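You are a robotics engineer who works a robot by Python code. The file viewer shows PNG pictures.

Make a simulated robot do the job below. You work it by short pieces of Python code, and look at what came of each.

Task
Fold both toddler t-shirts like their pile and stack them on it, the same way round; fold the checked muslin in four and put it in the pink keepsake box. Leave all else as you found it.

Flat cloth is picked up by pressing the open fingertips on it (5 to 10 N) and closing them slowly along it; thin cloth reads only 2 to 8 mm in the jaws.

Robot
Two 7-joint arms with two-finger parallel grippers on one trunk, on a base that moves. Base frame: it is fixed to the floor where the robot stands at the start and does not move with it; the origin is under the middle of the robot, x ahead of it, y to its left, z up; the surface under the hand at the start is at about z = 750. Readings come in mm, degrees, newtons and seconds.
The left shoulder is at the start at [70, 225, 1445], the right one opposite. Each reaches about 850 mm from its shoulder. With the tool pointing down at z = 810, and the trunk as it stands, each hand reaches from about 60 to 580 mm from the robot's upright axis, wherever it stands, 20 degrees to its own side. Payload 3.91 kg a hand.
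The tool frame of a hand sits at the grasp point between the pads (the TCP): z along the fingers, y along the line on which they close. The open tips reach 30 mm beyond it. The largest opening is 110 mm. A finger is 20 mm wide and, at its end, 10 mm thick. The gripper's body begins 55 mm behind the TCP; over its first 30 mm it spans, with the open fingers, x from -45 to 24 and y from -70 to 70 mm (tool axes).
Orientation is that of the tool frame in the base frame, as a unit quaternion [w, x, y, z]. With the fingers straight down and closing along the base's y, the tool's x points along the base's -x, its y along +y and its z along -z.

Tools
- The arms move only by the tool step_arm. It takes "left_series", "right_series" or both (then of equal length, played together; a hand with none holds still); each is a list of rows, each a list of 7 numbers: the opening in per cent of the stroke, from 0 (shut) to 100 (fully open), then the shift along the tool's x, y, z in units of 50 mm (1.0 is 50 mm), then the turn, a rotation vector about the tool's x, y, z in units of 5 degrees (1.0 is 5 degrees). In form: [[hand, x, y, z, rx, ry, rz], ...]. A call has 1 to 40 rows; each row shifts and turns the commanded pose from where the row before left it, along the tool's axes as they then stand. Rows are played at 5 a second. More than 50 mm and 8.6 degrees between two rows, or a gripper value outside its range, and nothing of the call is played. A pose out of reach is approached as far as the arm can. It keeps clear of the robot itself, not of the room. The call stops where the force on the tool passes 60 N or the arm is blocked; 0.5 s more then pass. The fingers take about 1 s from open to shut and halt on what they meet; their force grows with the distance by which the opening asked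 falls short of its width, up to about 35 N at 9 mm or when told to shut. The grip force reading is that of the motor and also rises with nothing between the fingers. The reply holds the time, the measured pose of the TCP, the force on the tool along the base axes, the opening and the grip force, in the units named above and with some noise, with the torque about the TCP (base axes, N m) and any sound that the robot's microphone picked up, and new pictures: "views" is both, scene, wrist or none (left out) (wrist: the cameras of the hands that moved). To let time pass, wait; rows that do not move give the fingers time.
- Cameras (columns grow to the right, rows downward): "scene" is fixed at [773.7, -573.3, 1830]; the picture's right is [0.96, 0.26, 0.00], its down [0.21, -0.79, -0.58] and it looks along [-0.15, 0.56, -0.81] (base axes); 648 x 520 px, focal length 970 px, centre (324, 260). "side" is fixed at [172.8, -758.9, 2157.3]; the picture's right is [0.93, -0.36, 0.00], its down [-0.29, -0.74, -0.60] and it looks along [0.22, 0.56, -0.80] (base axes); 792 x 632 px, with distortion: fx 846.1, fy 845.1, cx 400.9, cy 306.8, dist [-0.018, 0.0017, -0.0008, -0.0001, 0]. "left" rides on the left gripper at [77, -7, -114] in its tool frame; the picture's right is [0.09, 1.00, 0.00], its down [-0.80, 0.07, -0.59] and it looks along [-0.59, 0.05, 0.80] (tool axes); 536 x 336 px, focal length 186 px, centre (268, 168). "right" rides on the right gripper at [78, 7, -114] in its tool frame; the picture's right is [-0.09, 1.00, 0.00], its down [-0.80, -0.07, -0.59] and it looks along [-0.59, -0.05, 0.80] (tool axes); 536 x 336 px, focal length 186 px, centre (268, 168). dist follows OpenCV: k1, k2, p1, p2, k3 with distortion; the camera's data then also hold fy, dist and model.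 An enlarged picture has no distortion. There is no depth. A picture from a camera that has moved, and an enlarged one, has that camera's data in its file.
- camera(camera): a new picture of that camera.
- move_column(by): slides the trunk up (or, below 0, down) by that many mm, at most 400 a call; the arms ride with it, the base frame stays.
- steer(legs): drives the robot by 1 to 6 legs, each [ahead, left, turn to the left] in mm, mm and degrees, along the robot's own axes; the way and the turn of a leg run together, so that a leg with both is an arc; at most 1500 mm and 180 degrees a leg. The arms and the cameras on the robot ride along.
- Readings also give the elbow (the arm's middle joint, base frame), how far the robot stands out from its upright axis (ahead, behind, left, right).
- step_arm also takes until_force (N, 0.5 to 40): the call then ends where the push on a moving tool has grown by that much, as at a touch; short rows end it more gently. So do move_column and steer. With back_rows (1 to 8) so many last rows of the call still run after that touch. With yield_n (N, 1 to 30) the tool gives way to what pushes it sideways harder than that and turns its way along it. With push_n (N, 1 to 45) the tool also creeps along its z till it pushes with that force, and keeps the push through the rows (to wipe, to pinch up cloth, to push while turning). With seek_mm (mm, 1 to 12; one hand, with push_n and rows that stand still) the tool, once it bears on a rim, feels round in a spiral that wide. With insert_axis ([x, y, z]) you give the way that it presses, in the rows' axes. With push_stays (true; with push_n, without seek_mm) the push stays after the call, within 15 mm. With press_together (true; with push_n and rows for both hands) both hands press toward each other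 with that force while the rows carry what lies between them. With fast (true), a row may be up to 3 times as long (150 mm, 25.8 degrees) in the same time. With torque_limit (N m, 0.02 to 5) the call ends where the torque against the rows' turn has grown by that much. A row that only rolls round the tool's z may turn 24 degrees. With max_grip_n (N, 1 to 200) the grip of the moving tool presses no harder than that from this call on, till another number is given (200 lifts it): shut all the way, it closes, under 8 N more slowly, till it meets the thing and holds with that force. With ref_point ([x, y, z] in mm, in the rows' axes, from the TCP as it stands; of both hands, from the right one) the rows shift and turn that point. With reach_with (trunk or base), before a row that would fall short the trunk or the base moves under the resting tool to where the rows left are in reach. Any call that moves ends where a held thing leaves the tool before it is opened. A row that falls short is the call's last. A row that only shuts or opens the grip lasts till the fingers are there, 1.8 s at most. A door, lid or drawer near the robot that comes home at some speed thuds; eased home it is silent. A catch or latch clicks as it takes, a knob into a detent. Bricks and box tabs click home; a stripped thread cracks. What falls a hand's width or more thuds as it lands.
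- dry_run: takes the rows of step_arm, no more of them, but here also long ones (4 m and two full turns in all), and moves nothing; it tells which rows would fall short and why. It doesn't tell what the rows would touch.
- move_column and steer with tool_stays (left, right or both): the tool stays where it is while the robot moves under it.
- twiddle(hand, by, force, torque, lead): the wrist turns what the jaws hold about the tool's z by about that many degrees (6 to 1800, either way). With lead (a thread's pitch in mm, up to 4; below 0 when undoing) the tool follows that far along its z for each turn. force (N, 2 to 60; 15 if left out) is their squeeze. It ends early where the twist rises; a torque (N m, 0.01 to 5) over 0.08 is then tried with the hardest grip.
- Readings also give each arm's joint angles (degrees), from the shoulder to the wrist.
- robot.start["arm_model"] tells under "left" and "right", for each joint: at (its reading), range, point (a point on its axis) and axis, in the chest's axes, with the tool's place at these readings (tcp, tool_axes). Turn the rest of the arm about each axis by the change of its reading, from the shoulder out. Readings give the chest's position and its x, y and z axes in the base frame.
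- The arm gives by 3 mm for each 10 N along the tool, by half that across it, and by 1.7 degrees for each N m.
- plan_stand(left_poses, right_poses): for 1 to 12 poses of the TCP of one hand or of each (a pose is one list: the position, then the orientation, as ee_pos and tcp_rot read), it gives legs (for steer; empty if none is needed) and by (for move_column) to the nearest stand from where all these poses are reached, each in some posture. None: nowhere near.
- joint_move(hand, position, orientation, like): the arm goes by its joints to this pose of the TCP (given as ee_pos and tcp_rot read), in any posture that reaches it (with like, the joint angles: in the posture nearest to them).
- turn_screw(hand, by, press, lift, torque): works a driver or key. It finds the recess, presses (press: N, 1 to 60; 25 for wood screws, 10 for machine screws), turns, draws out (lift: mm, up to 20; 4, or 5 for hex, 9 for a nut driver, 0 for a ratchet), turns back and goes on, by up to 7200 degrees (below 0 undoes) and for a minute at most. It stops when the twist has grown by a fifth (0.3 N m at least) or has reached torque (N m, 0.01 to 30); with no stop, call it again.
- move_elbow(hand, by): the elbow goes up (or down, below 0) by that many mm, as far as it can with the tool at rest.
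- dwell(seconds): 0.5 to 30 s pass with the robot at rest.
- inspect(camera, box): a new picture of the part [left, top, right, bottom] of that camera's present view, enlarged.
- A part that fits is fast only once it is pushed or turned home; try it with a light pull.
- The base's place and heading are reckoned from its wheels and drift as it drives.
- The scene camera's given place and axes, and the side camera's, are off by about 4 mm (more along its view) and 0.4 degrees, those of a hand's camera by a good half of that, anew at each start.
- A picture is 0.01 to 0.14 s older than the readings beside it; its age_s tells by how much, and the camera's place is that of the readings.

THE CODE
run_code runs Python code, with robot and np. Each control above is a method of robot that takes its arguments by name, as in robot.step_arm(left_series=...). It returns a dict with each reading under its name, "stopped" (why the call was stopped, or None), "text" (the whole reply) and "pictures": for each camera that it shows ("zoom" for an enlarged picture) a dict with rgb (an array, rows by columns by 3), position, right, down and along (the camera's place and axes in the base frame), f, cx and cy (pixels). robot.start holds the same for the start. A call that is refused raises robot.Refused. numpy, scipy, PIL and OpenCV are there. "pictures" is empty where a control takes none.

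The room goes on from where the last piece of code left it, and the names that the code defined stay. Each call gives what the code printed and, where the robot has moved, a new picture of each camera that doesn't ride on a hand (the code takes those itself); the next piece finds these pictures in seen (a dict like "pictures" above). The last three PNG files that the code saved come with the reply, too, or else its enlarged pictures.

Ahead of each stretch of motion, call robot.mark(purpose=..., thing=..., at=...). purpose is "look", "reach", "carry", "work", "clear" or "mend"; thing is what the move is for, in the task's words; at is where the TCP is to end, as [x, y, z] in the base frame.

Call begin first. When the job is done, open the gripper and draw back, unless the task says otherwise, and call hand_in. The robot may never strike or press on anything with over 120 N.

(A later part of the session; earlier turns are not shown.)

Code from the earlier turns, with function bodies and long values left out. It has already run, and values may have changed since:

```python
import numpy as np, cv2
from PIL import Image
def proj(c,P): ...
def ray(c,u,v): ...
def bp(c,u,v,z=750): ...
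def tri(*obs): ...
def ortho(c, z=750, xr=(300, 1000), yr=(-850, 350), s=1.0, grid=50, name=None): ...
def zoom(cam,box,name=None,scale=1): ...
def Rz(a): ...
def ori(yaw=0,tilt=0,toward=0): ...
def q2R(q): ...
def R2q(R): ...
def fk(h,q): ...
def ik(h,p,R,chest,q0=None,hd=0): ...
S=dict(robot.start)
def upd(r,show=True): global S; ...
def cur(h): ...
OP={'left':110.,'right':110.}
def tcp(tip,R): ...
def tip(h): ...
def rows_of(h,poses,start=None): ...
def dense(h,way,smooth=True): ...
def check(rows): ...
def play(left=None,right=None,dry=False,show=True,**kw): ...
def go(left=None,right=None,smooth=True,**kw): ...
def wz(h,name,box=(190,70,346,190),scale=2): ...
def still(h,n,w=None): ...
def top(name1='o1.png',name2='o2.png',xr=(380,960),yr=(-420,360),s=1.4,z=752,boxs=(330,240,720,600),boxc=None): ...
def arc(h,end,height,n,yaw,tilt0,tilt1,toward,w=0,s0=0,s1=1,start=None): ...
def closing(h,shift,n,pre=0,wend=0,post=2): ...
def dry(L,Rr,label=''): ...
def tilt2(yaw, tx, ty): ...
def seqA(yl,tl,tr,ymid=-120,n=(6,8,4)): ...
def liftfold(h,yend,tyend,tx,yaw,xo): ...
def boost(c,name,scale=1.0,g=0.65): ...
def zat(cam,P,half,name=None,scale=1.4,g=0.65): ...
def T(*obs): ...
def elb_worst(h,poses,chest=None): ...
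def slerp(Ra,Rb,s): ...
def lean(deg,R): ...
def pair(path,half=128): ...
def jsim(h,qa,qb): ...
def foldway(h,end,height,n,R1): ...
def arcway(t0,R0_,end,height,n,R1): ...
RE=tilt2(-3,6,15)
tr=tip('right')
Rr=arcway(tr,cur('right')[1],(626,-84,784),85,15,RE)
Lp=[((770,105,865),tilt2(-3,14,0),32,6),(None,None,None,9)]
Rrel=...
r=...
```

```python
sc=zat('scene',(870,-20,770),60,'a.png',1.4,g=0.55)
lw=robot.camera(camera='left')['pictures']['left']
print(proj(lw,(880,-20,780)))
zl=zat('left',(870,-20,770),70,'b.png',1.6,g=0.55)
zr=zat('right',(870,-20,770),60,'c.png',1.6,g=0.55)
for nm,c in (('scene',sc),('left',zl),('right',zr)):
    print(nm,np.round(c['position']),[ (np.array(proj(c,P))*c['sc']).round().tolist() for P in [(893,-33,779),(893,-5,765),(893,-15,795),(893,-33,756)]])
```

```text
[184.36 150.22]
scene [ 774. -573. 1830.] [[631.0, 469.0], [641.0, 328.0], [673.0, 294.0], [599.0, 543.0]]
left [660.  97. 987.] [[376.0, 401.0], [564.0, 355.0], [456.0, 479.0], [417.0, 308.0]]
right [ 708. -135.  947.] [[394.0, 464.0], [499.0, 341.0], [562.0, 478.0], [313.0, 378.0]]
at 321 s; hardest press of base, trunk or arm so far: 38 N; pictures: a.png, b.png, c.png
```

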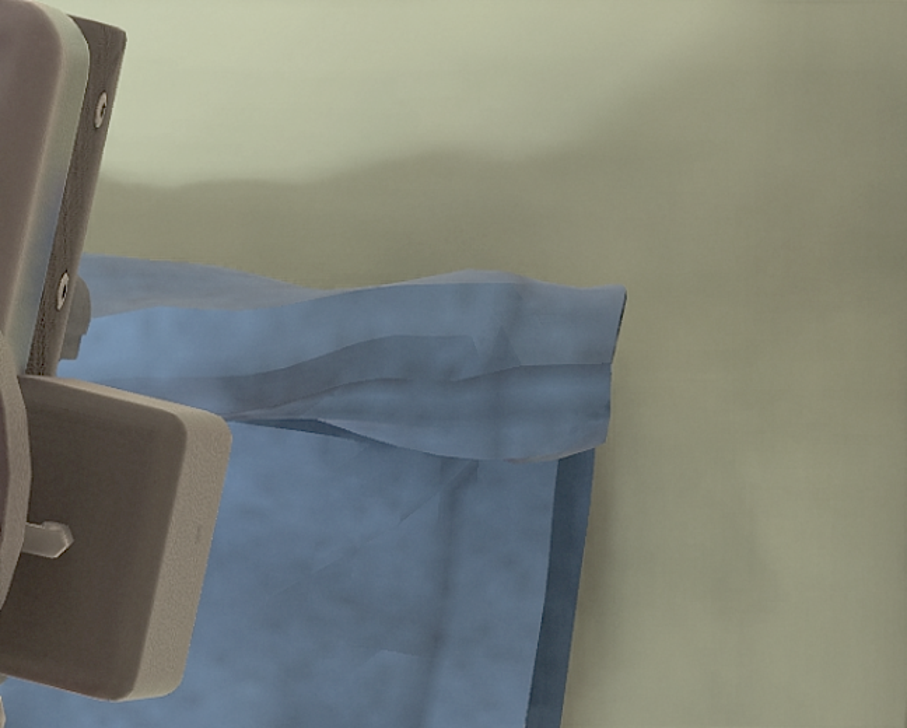

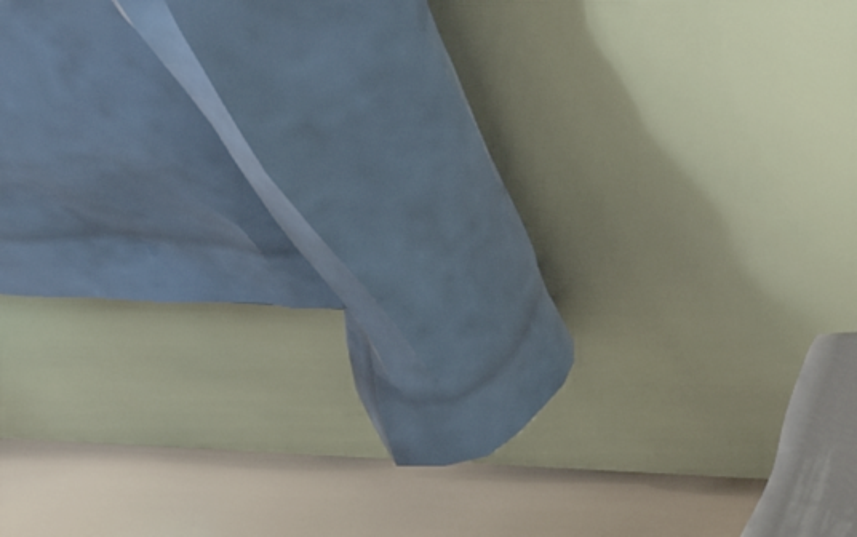

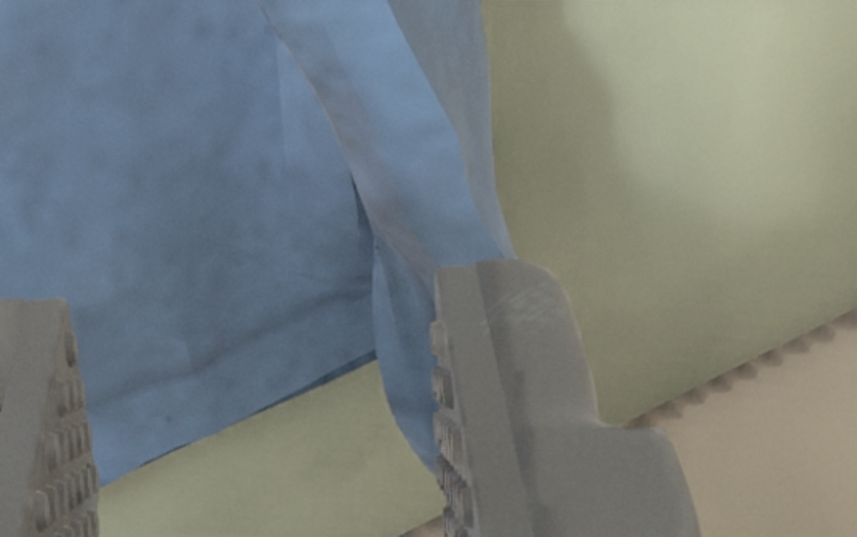

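```python
RG=tilt2(-3,14,-25);ax=RG[:,2]
g=np.array([868,-18,774.5])
Rr=[(g-ax*45+[0,-3,0],RG,42,4),(g,RG,42,4)]
RH=tilt2(-3,14,-32)
full=Rr+[(g,RG,0,3),((868,-38,779),RH,0,3),((868,-56,772),RH,0,3),((868,-88,780),RH,22,4)]
r=dry(None,full)
if 'every row' in r['text']:
    go(None,Rr)
    wz('right','a.png',box=(170,50,366,200),scale=1.4)
    zat('left',(870,-20,770),70,'b.png',1.4,g=0.55)
```

```text
-> right hand would fall short: row 8 (row 8: the arm would meet the robot's body; short by 4.0 mm and 0.0 degrees; another posture of the arm reaches the last pose; with reach_with the robot looks for a place from which the rows are in reach)
at 321 s; hardest press of base, trunk or arm so far: 38 N; pictures: scene, side
```

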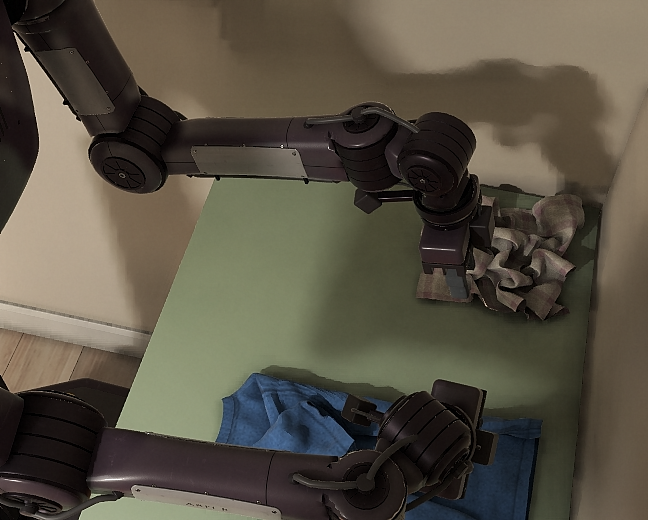

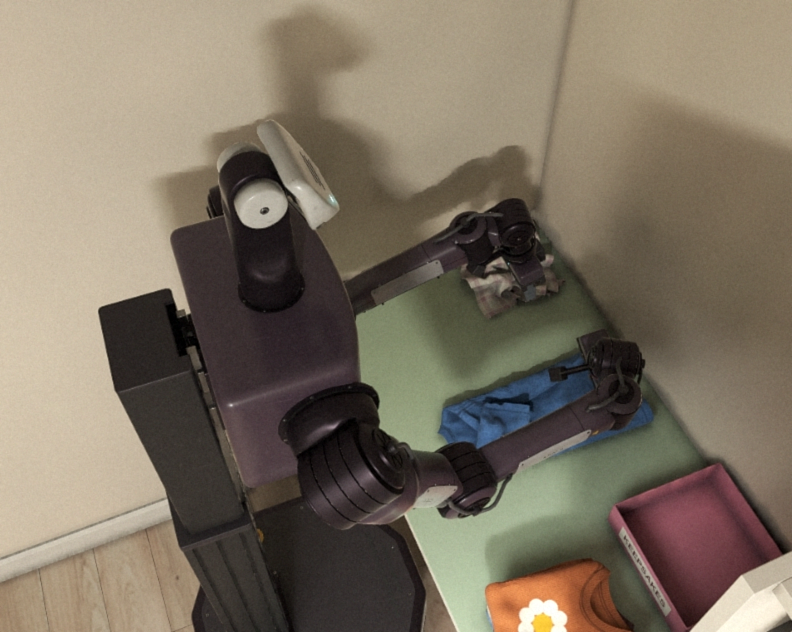

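```python
RG=tilt2(-3,20,-28);ax=RG[:,2]
g=np.array([866,-18,776.])
Rr=[(g-ax*45+[0,-2,0],RG,42,4),(g,RG,42,4)]
RH=tilt2(-3,18,-32)
full=Rr+[(g,RG,0,3),((866,-38,779),RH,0,3),((866,-56,773),RH,0,3),((866,-88,781),RH,22,4)]
r=dry(None,full)
print(ik('right',tcp(g,RG),RG,np.array(S['chest position']),S['right_joint angles']))
if 'every row' in r['text']:
    go(None,Rr)
    wz('right','a.png',box=(170,50,366,200),scale=1.4)
    zat('left',(870,-20,770),70,'b.png',1.4,g=0.55)
```

```text
-> every row is in reach
(array([ 44., -14., -14.,  28., -26., -42.,  47.]), 0.0, array([ 493., -260., 1076.]))
t 323.6 stopped: None
  left [763.4 104.5 894.5] z [ 0.25  0.01 -0.97] x [-0.97  0.   -0.25] F [0.6, 1.4, -0.6] w 31.6 g 0.0 elb [366.0, 111.0, 983.0] q [14, 0, 1, 95, -11, -95, 10]
  right [856.3 -31.7 801.2] z [ 0.32  0.46 -0.83] x [-0.95  0.16 -0.28] F [0.5, -2.8, 1.9] w 41.5 g 0.1 elb [488.0, -264.0, 1072.0] q [43, -13, -15, 30, -28, -42, 50]
  base [205.8, -113.0, 0.0] chest [209.7, -110.5, 1269.5]
   ["right joints allow a turn about the tool's z of: [10.0, -350.0]", 'hardest press of base, trunk or arm so far: 38 N', 'stops so far: 1']
at 324 s; hardest press of base, trunk or arm so far: 38 N; pictures: scene, side, a.png, b.png
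```

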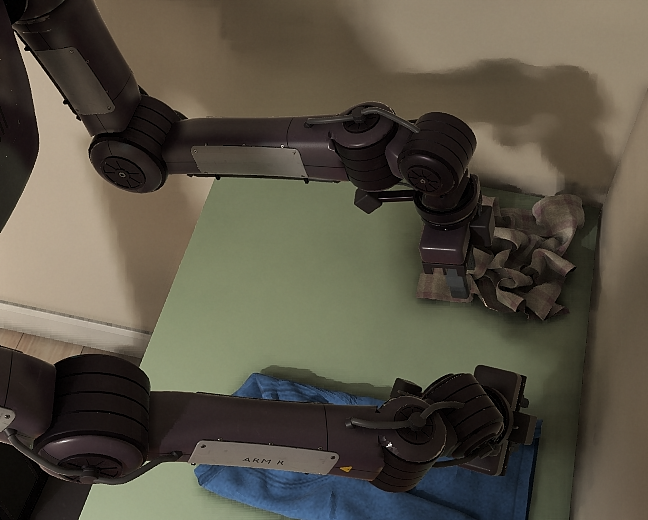

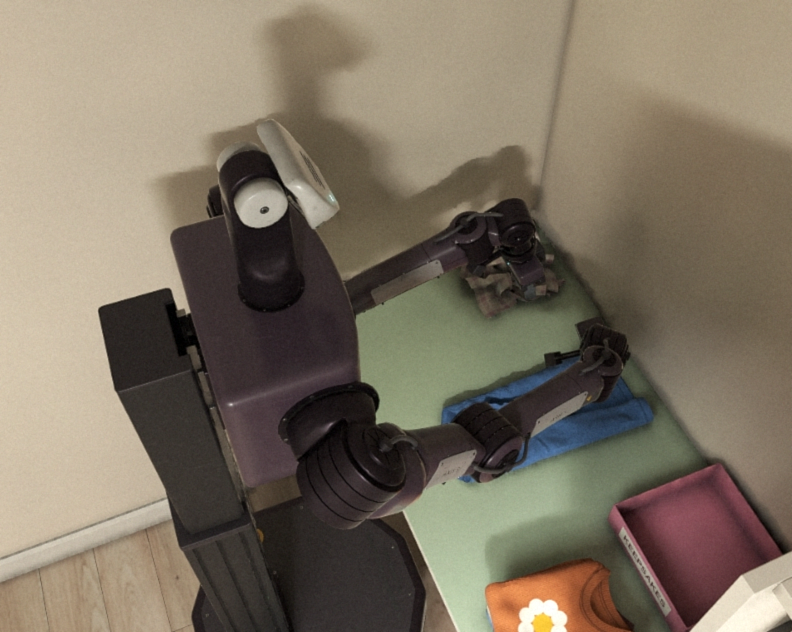

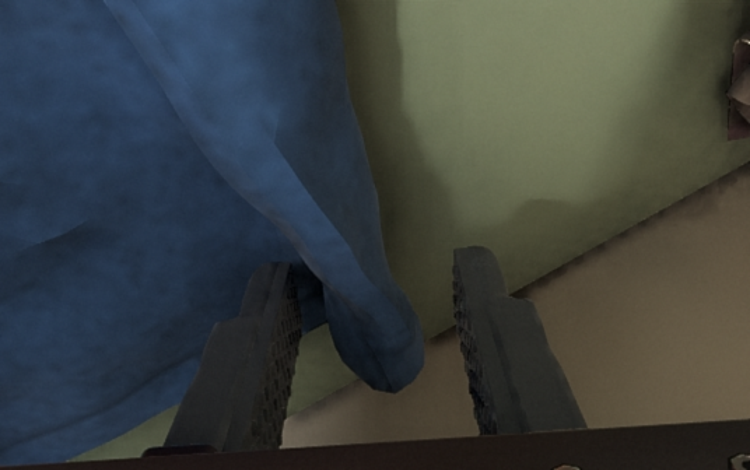

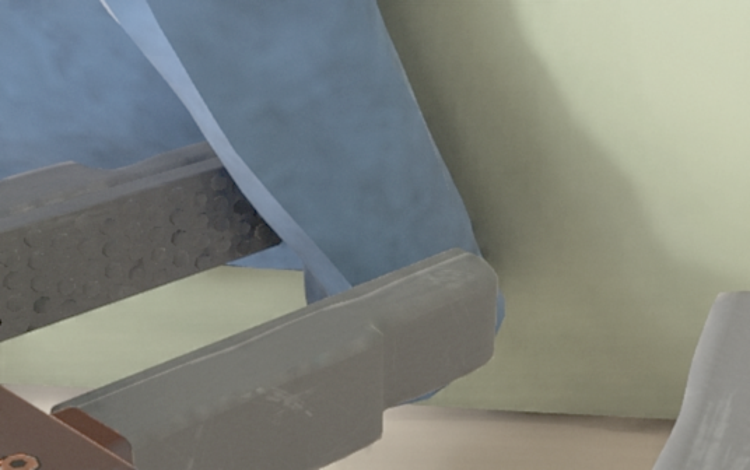

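```python
robot.mark(purpose="work",thing="blue toddler t-shirt left hem corner",at=[857,-72,797])
Rr=[(g+[0,-4,-1],RG,0,5),(None,None,0,2),((866,-40,778),RH,0,3),((866,-58,772),RH,0,3)]
go(None,Rr)
wz('right','a.png',box=(130,20,406,220),scale=1.4)
zat('left',(850,-30,770),100,'b.png',1.4,g=0.55)
```

```text
t 326.9 stopped: None
  left [763.4 104.4 894.4] z [ 0.25  0.01 -0.97] x [-0.97  0.   -0.25] F [0.9, 1.4, -0.1] w 31.6 g 0.1 elb [366.0, 111.0, 983.0] q [14, 0, 1, 95, -11, -95, 10]
  right [857.  -73.2 795.1] z [ 0.28  0.52 -0.81] x [-0.96  0.15 -0.23] F [1.7, -1.3, 2.7] w 2.9 g 21.7 elb [492.0, -287.0, 1069.0] q [44, -9, -9, 29, -36, -42, 49]
  base [205.8, -112.9, 0.0] chest [209.8, -110.6, 1269.5]
   ["right joints allow a turn about the tool's z of: [40.0, -340.0]", 'hardest press of base, trunk or arm so far: 38 N', 'stops so far: 1']
at 327 s; hardest press of base, trunk or arm so far: 38 N; pictures: scene, side, a.png, b.png
```

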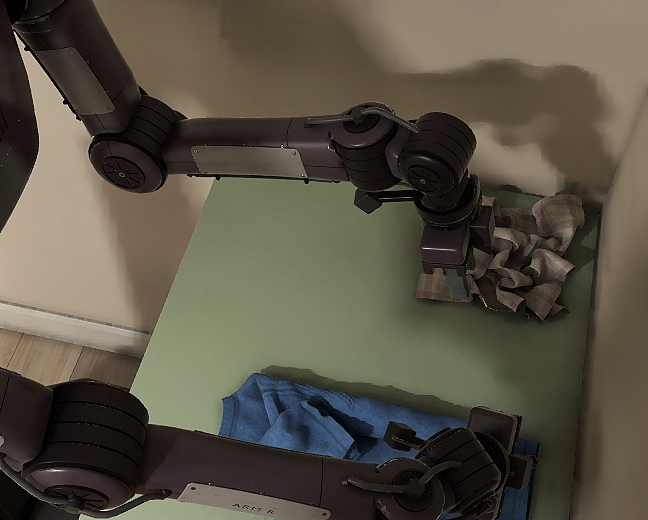

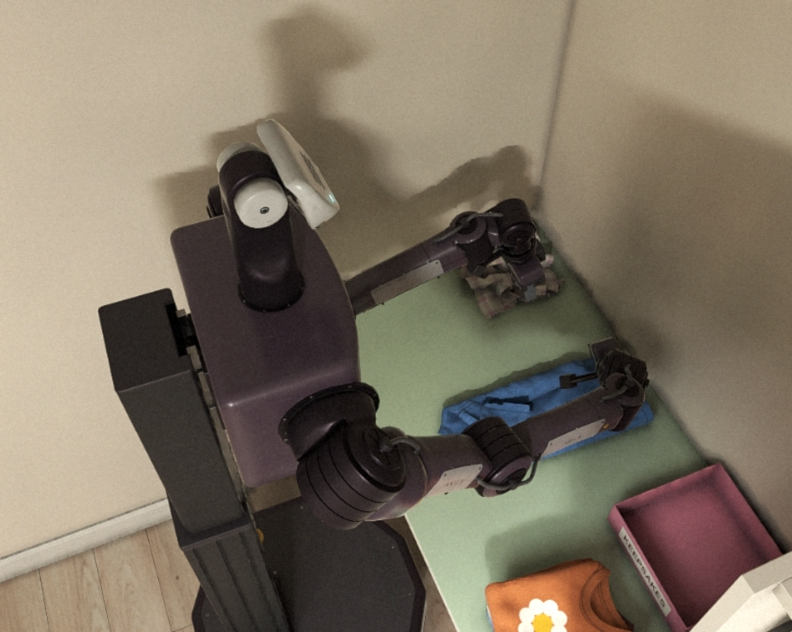

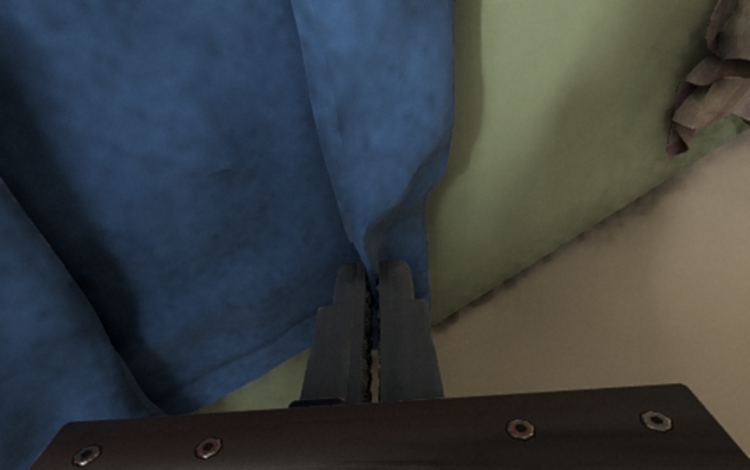

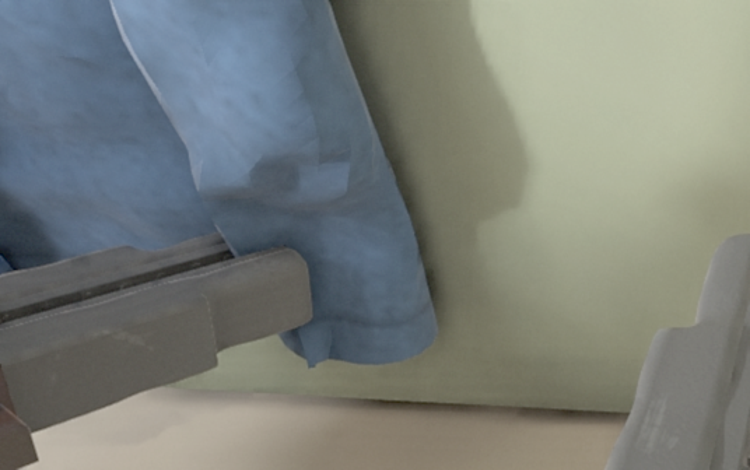

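```python
zl=zat('left',(800,-50,765),150)
A=ortho(zl,760,(680,930),(-150,60),3.2,grid=20)
im=255*(A/255.)**0.7
Image.fromarray(im.astype(np.uint8)).save('a.png')
```

```text
at 327 s; hardest press of base, trunk or arm so far: 38 N; pictures: a.png
```

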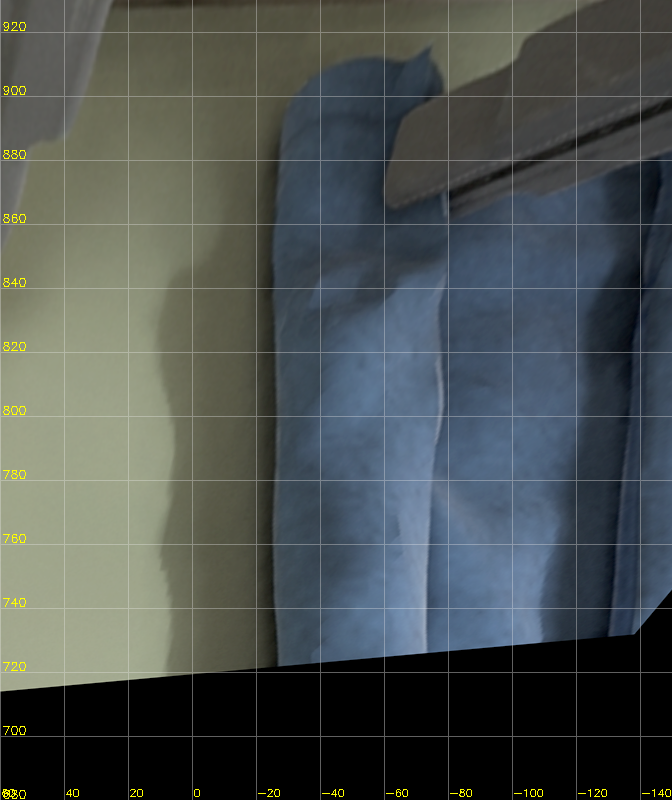

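```python
robot.mark(purpose="clear",thing="blue toddler t-shirt left hem corner",at=[820,-150,870])
RH2=tilt2(-3,18,-28)
Rr=[((866,-64,773),RH,12,3),((866,-84,777),RH,18,3),((864,-92,800),RH2,22,2),((820,-150,850),tilt2(25,16,-14),30,5)]
r=dry(None,Rr)
if 'every row' in r['text']:
    go(None,Rr)
    a,b=top(xr=(380,960),yr=(-420,360),s=1.4)
    zat('left',(850,-50,770),110,'b.png',1.4,g=0.55)
```

```text
-> every row is in reach
t 330.6 stopped: None
  left [763.4 104.1 894.5] z [ 0.25  0.01 -0.97] x [-0.97  0.   -0.25] F [0.8, 1.7, 0.0] w 31.6 g 0.0 elb [366.0, 112.0, 983.0] q [14, 0, 1, 95, -11, -95, 10]
  right [ 812.1 -156.3  878.5] z [ 0.26  0.25 -0.93] x [-0.85 -0.4  -0.35] F [0.4, -1.3, 1.9] w 29.6 g 0.1 elb [463.0, -337.0, 1036.0] q [35, 1, -14, 65, -65, -68, 53]
  base [205.8, -113.0, 0.0] chest [209.6, -111.1, 1269.5]
   ["right joints allow a turn about the tool's z of: [80.0, -310.0]", 'hardest press of base, trunk or arm so far: 38 N', 'stops so far: 1']
at 331 s; hardest press of base, trunk or arm so far: 38 N; pictures: scene, side, o1.png, o2.png, b.png
```

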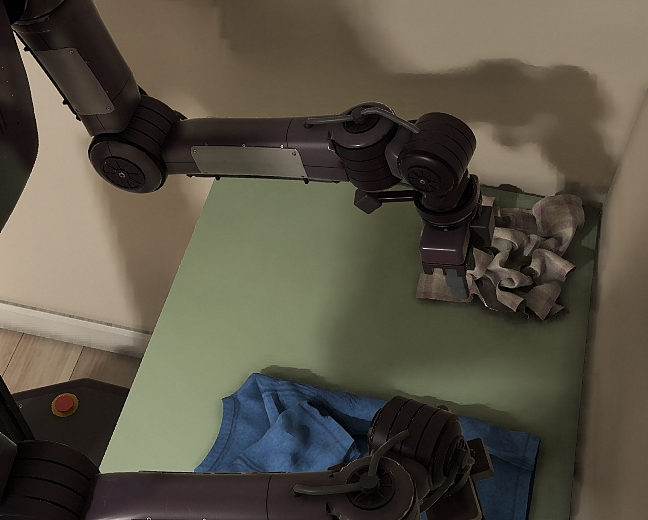

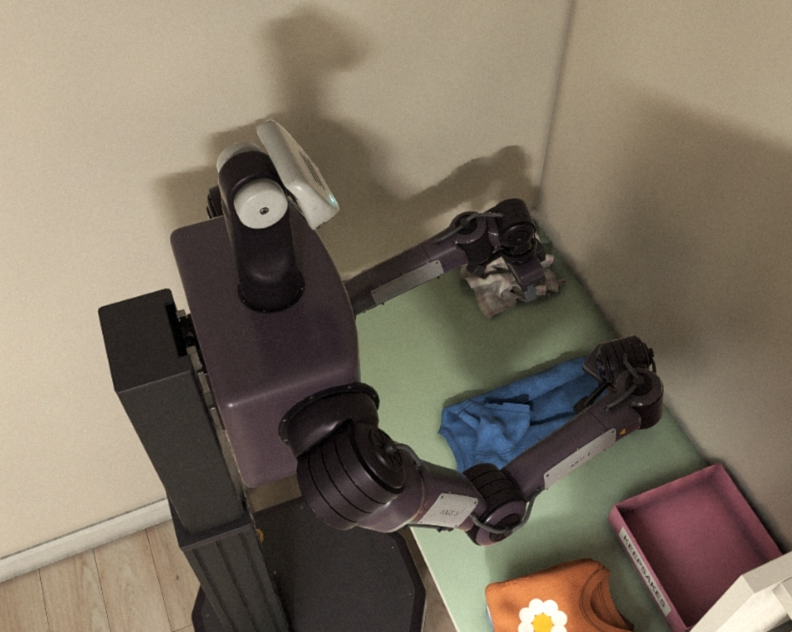

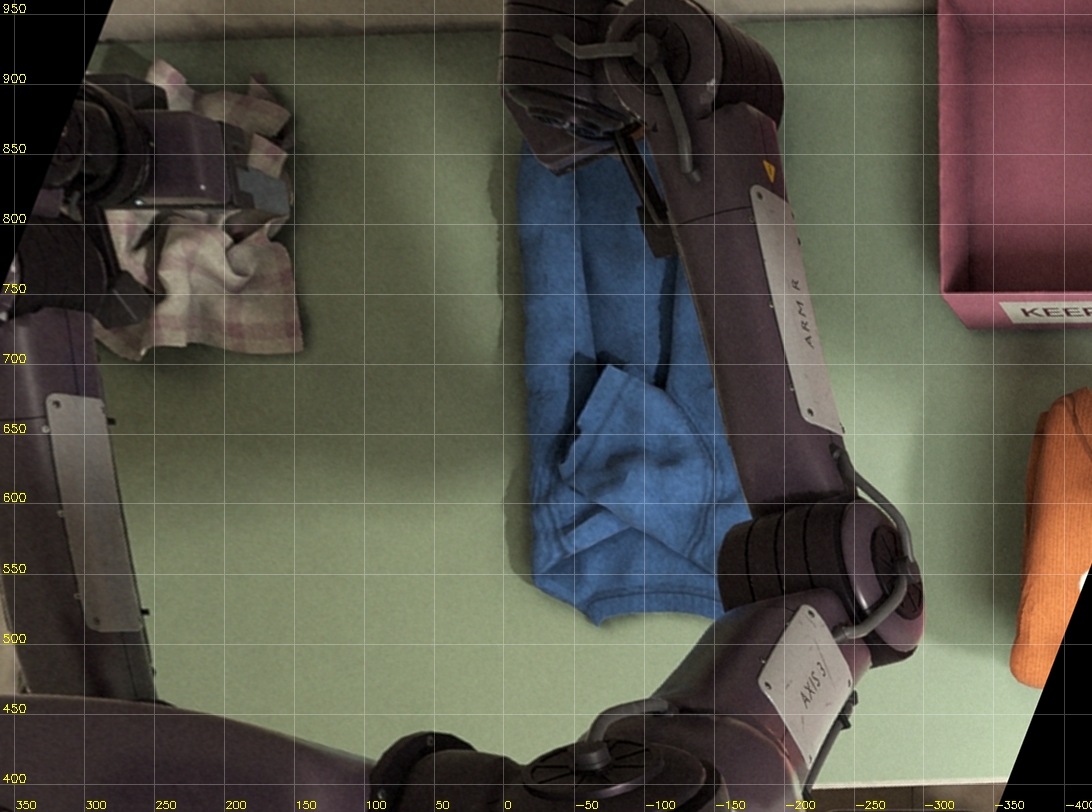

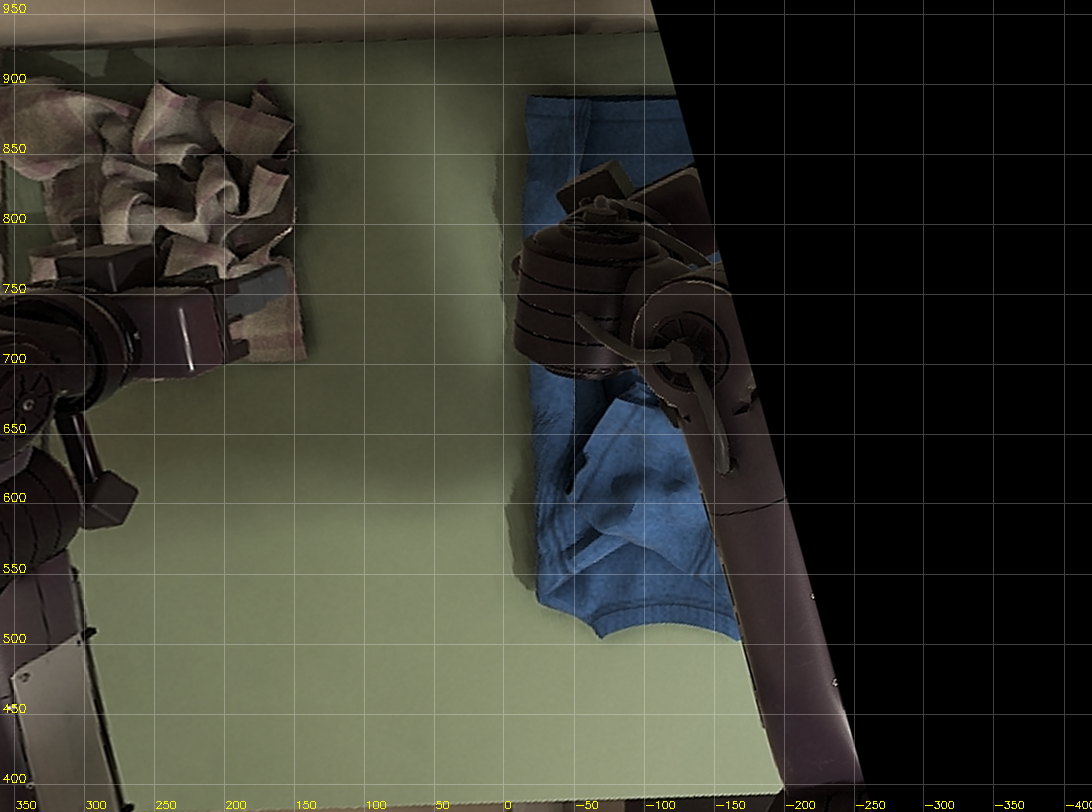

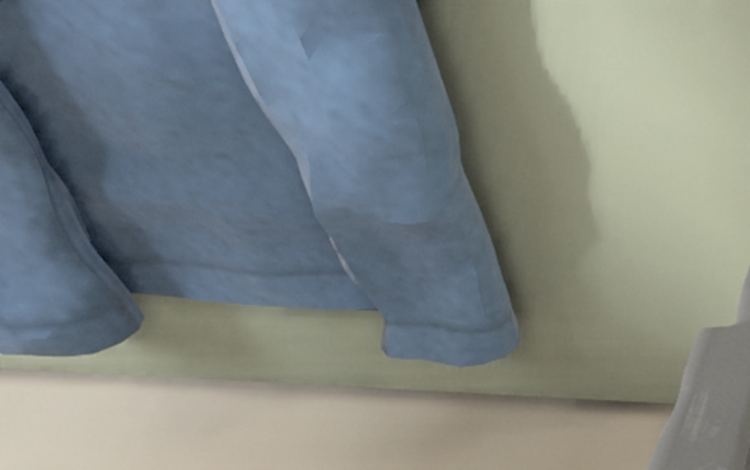

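```python
ch=np.array(S['chest position'])
for yaw,tl_ in ((0,6),(-45,6),(-90,4)):
    R=ori(yaw,tl_,0)
    L=[((660,0,850),ori(yaw/2,12,0),30,5),((552,-103,800),R,30,6),((550,-105,754),R,30,2),((480,-105,754),R,30,5),((500,-90,830),R,30,3)]
    Rr=[((820,-270,860),ori(70,10,0),36,5),(None,None,None,16)]
    dry(L,Rr,str(yaw)); print(elb_worst('left',dense('left',L)))
for h,y,sg in (('left',-50,-1),('right',-165,1)):
    R=lean(sg*10,ori(sg*90,5,180))
    print(h,R[:,2].round(2),ik(h,tcp(np.array([811,y,753.]),R),R,ch,S[h+'_joint angles']))
```

```text
0 -> every row is in reach
[-39, -37, -33, -28, -21, -11, -1, 11, 23, 36, 48, 55, 58, 57, 55, 52, 50, 47, 41, 35, 29]
-45 -> left hand would fall short: row 5, 6, 7, 8, 9, 10, 11, 21 (row 5: the arm would meet the robot's body; short by 7.0 mm and 1.0 degrees; another posture of the arm reaches the last pose; with reach_with the robot looks for a place from which the rows are in reach)
[-39, -37, -34, -28, -21, -12, -2, 10, 22, 36, 48, 55, 58, 57, 55, 52, 50, 47, 41, 35, 29]
-90 -> left hand would fall short: row 2, 3, 4, 5, 6, 7, 8, 9, 10, 11, 12, 13, 14, 15, 16, 17, 18, 19, 20, 21 (row 2: the arm would meet the robot's body; short by 5.0 mm and 1.0 degrees; another posture of the arm reaches the last pose; with reach_with the robot looks for a place from which the rows are in reach)
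[-40, -38, -34, -28, -21, -12, -2, 9, 22, 36, 49, 56, 59, 58, 56, 53, 51, 48, 42, 35, 29]
left [-0.09 -0.17 -0.98] (array([ 46.,  -8.,  -1.,  28., -28., -77., -57.]), 0.0, array([ 504.,   71., 1078.]))
right [-0.09  0.17 -0.98] (array([ 54.,  -7.,  -9.,  14., -40., -67., -42.]), 0.1, array([ 531., -299., 1113.]))
at 331 s; hardest press of base, trunk or arm so far: 38 N; pictures: scene, side
```

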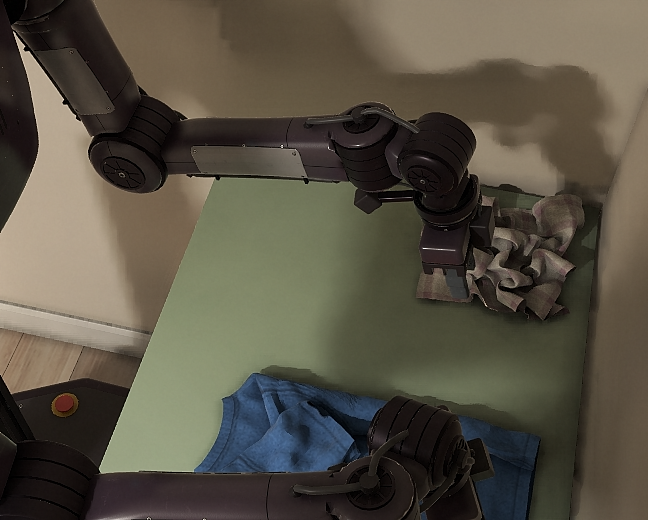

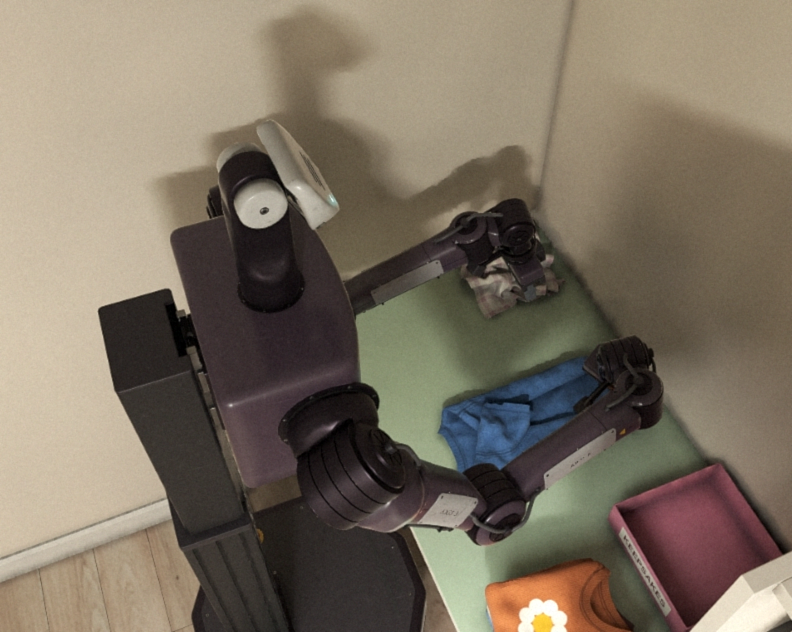

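```python
R=ori(0,5,0)
L=[((690,-20,845),ori(0,12,0),30,5),((556,-102,800),R,26,6),((547,-103,764),R,26,3)]
Rr=[((790,-275,860),ori(75,8,0),38,7),(None,None,None,7)]
r=dry(L+[((547,-103,754),R,26,1),((472,-103,754),R,26,5)],Rr+[(None,None,None,6)]);print(elb_worst('left',dense('left',L)))
if 'every row' in r['text']:
    robot.mark(purpose="reach",thing="blue toddler t-shirt upper back",at=[545,-103,790])
    go(L,Rr)
    wz('left','a.png',box=(130,20,406,220),scale=1.4)
```

```text
-> right hand would fall short: row 6, 7 (row 6: the arm would meet the robot's body; short by 13.0 mm and 6.0 degrees; another posture of the arm reaches the last pose; with reach_with the robot looks for a place from which the rows are in reach)
[-34, -27, -18, -7, 3, 10, 17, 24, 32, 41, 49, 52, 54, 56]
at 331 s; hardest press of base, trunk or arm so far: 38 N; pictures: scene, side
```

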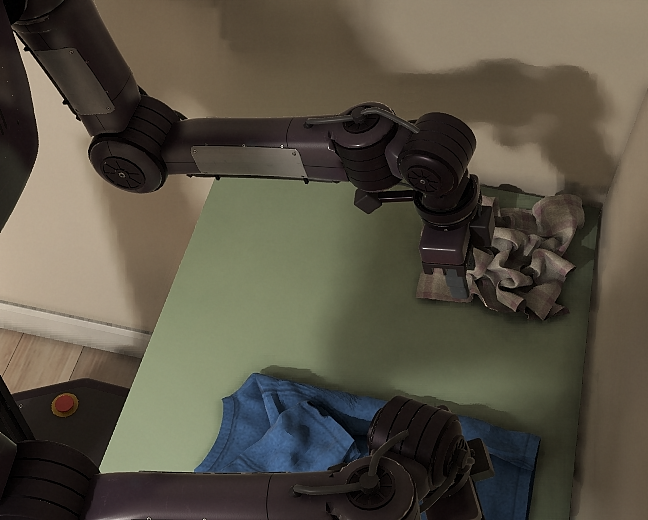

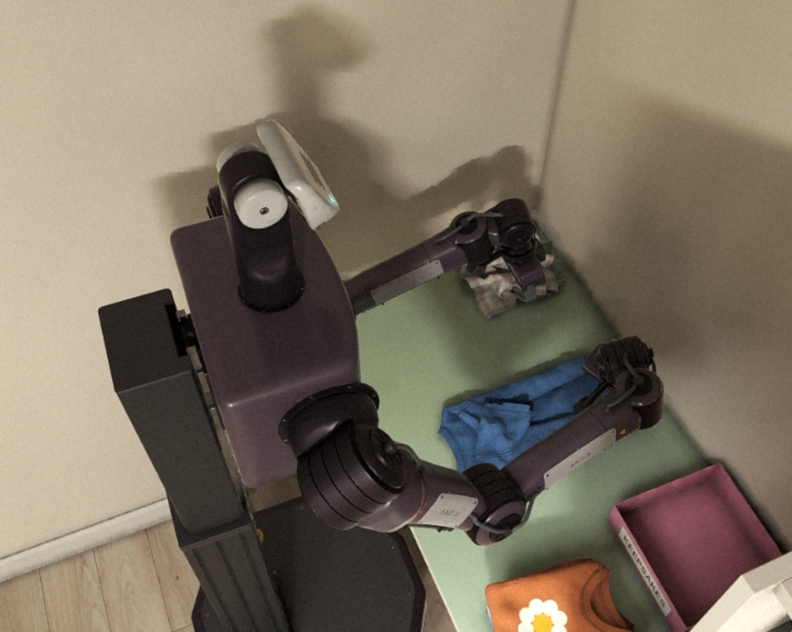

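```python
for Rr in ([((815,-255,855),lean(8,ori(70,8,0)),38,7),(None,None,None,7)],[((820,-270,860),ori(70,10,0),36,5),(None,None,None,9)],[((820,-250,855),lean(10,ori(50,12,0)),38,7),(None,None,None,7)]):
    r=dry(L+[((547,-103,754),R,26,1),((472,-103,754),R,26,5)],Rr+[(None,None,None,6)])
    if 'every row' in r['text']:
        robot.mark(purpose="reach",thing="blue toddler t-shirt upper back",at=[545,-103,790])
        go(L,Rr)
        wz('left','a.png',box=(130,20,406,220),scale=1.4)
        break
```

```text
-> every row is in reach
t 334.5 stopped: None
  left [ 544.9 -103.2  794.6] z [ 0.09  0.   -1.  ] x [-1.   -0.   -0.09] F [1.4, 0.5, 0.2] w 25.5 g 0.1 elb [267.0, 148.0, 970.0] q [-4, 9, -43, 105, 0, -92, 44]
  right [ 811.2 -259.6  884.3] z [ 0.14  0.13 -0.98] x [-0.34 -0.92 -0.18] F [0.5, -0.4, 0.8] w 37.7 g 0.0 elb [485.0, -345.0, 1055.0] q [41, 1, 2, 56, -85, -82, 13]
  base [205.8, -113.0, 0.0] chest [208.7, -112.1, 1268.8]
   ["left joints allow a turn about the tool's z of: [280.0, -190.0]", "right joints allow a turn about the tool's z of: [310.0, -180.0]", 'hardest press of base, trunk or arm so far: 38 N', 'stops so far: 1']
at 334 s; hardest press of base, trunk or arm so far: 38 N; pictures: scene, side, a.png
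```

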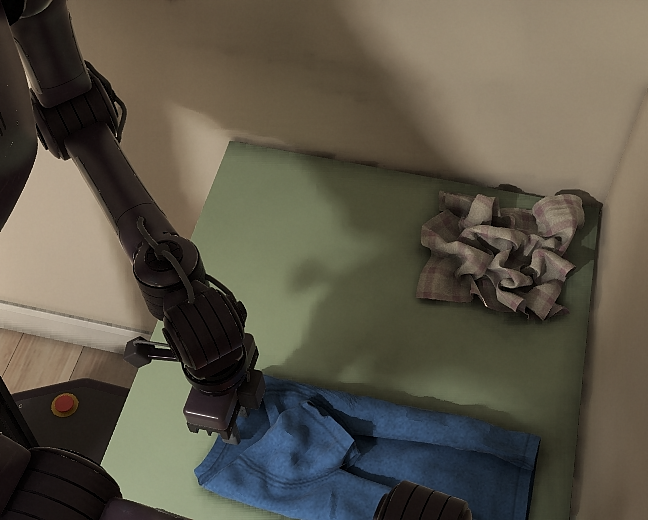

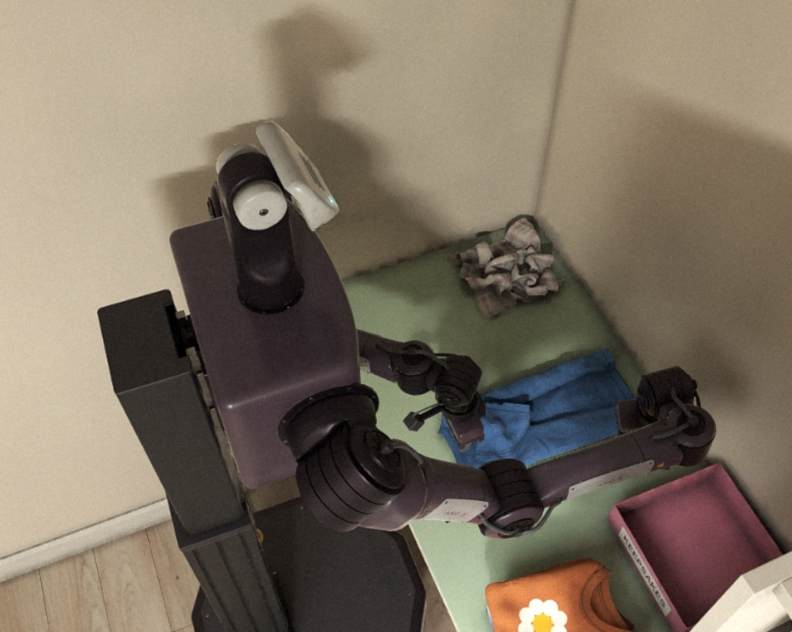

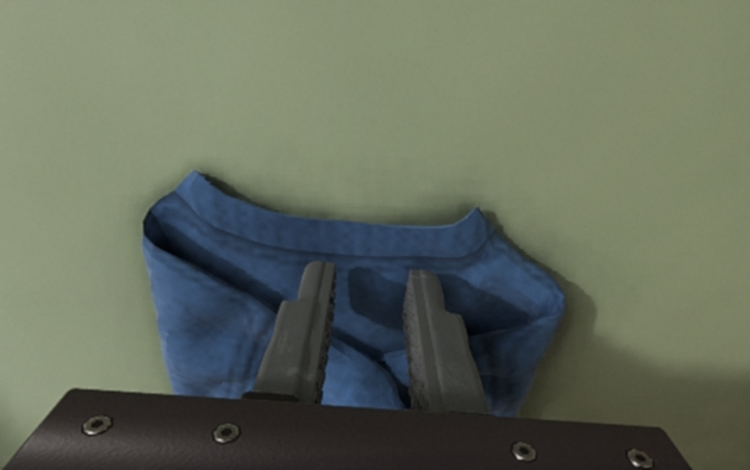

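```python
robot.mark(purpose="work",thing="blue toddler t-shirt",at=[470,-103,783])
p,R=cur('left');w=OP['left']
ks=(1-np.cos(np.linspace(0,np.pi,11)[1:]))/2
poses=[(p,R,w)]*6+[(p+np.array([-75*k,0,0]),R,w) for k in ks]
play(poses,None,push_n=5)
print(tip('left'))
a,b=top(xr=(380,960),yr=(-420,360),s=1.4)
```

```text
t 338.0 stopped: None
  left [ 472.7 -103.5  782.5] z [ 0.09  0.   -1.  ] x [-1.   -0.   -0.09] F [3.9, 1.4, 5.4] w 25.5 g 0.0 elb [248.0, 193.0, 980.0] q [-8, 18, -54, 111, 4, -89, 52]
  right [ 811.1 -259.6  884.3] z [ 0.14  0.13 -0.98] x [-0.34 -0.92 -0.18] F [0.5, -0.5, 0.9] w 37.7 g 0.0 elb [485.0, -345.1, 1056.0] q [41, 1, 2, 56, -84, -82, 13]
  base [205.8, -113.0, 0.0] chest [208.3, -111.9, 1268.8]
   ["left joints allow a turn about the tool's z of: [290.0, -180.0]", 'hardest press of base, trunk or arm so far: 38 N', 'stops so far: 1']
[ 475.4  -103.44  752.62]
at 338 s; hardest press of base, trunk or arm so far: 38 N; pictures: scene, side, o1.png, o2.png
```

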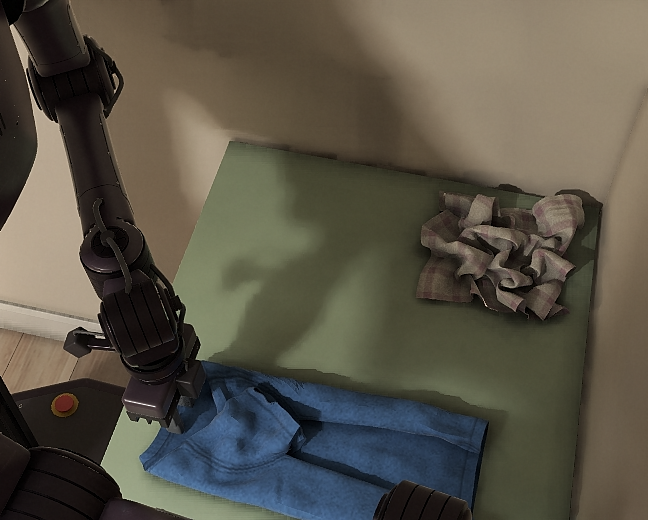

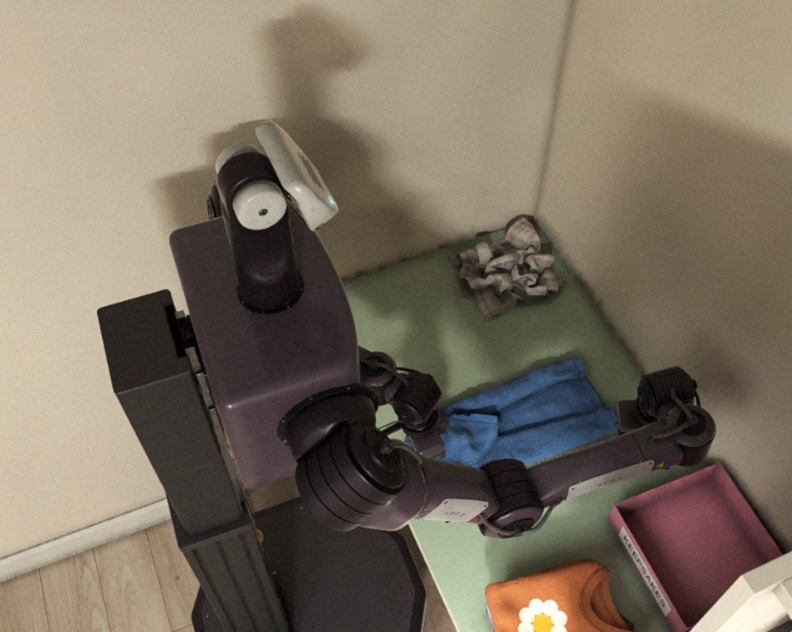

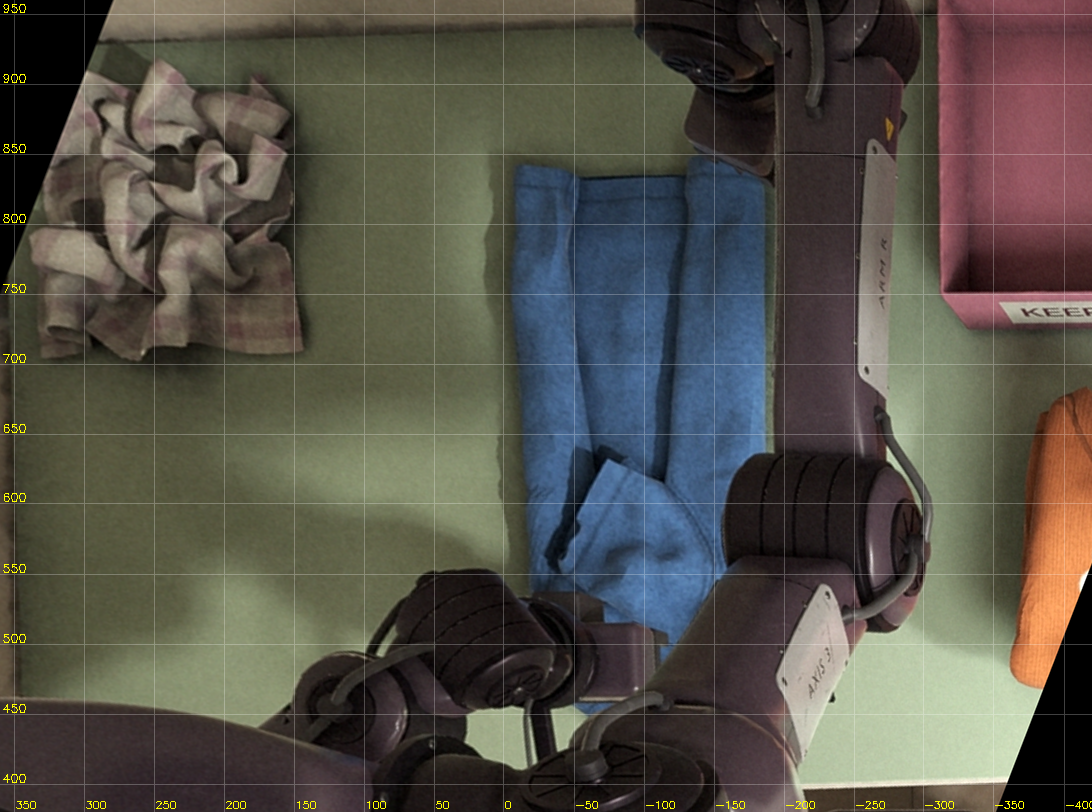

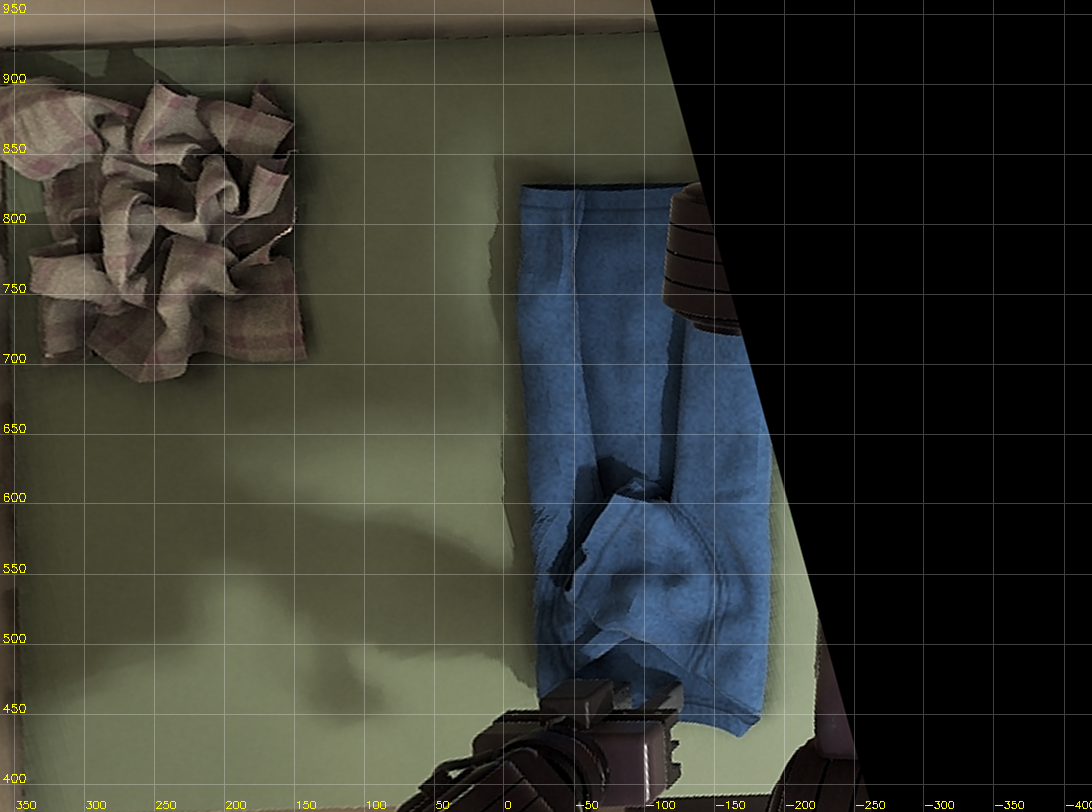

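```python
HL=lean(-5,ori(-90,5,180));HR=lean(5,ori(90,5,180))
L=[((478,-103,790),None,26,2),((560,-80,835),ori(-10,6,0),30,4),((720,-40,850),lean(-5,ori(-55,6,0)),36,7),((812,-40,858),HL,38,6)]
Rr=[(None,None,None,9),((812,-168,858),HR,38,10)]
r=dry(L,Rr);print(elb_worst('left',dense('left',L)))
ch=np.array(S['chest position'])-[0,0,70]
for h,y,R in (('left',-42,HL),('right',-165,HR)):
    print(h,ik(h,tcp(np.array([817,y,753.]),R),R,ch,[45,-8,-5,30,-20,-75,-50]))
```

```text
-> left hand would fall short: row 9, 10, 11, 12, 13, 14, 15, 16, 17, 18, 19 (row 9: the arm would meet the robot's body; short by 24.0 mm and 6.0 degrees; another posture of the arm reaches the last pose; with reach_with the robot looks for a place from which the rows are in reach)
[45, 42, 38, 34, 30, 27, 23, 20, 19, 19, 20, 23, 27, 36, 47, 61, 77, 96, 119]
left (array([ 44., -10.,  -0.,  43., -29., -92., -54.]), 0.0, array([ 495.,   61., 1000.]))
right (array([ 45., -11.,  -2.,  41., -28., -91., -53.]), 0.0, array([ 497., -279., 1005.]))
at 338 s; hardest press of base, trunk or arm so far: 38 N; pictures: scene, side
```

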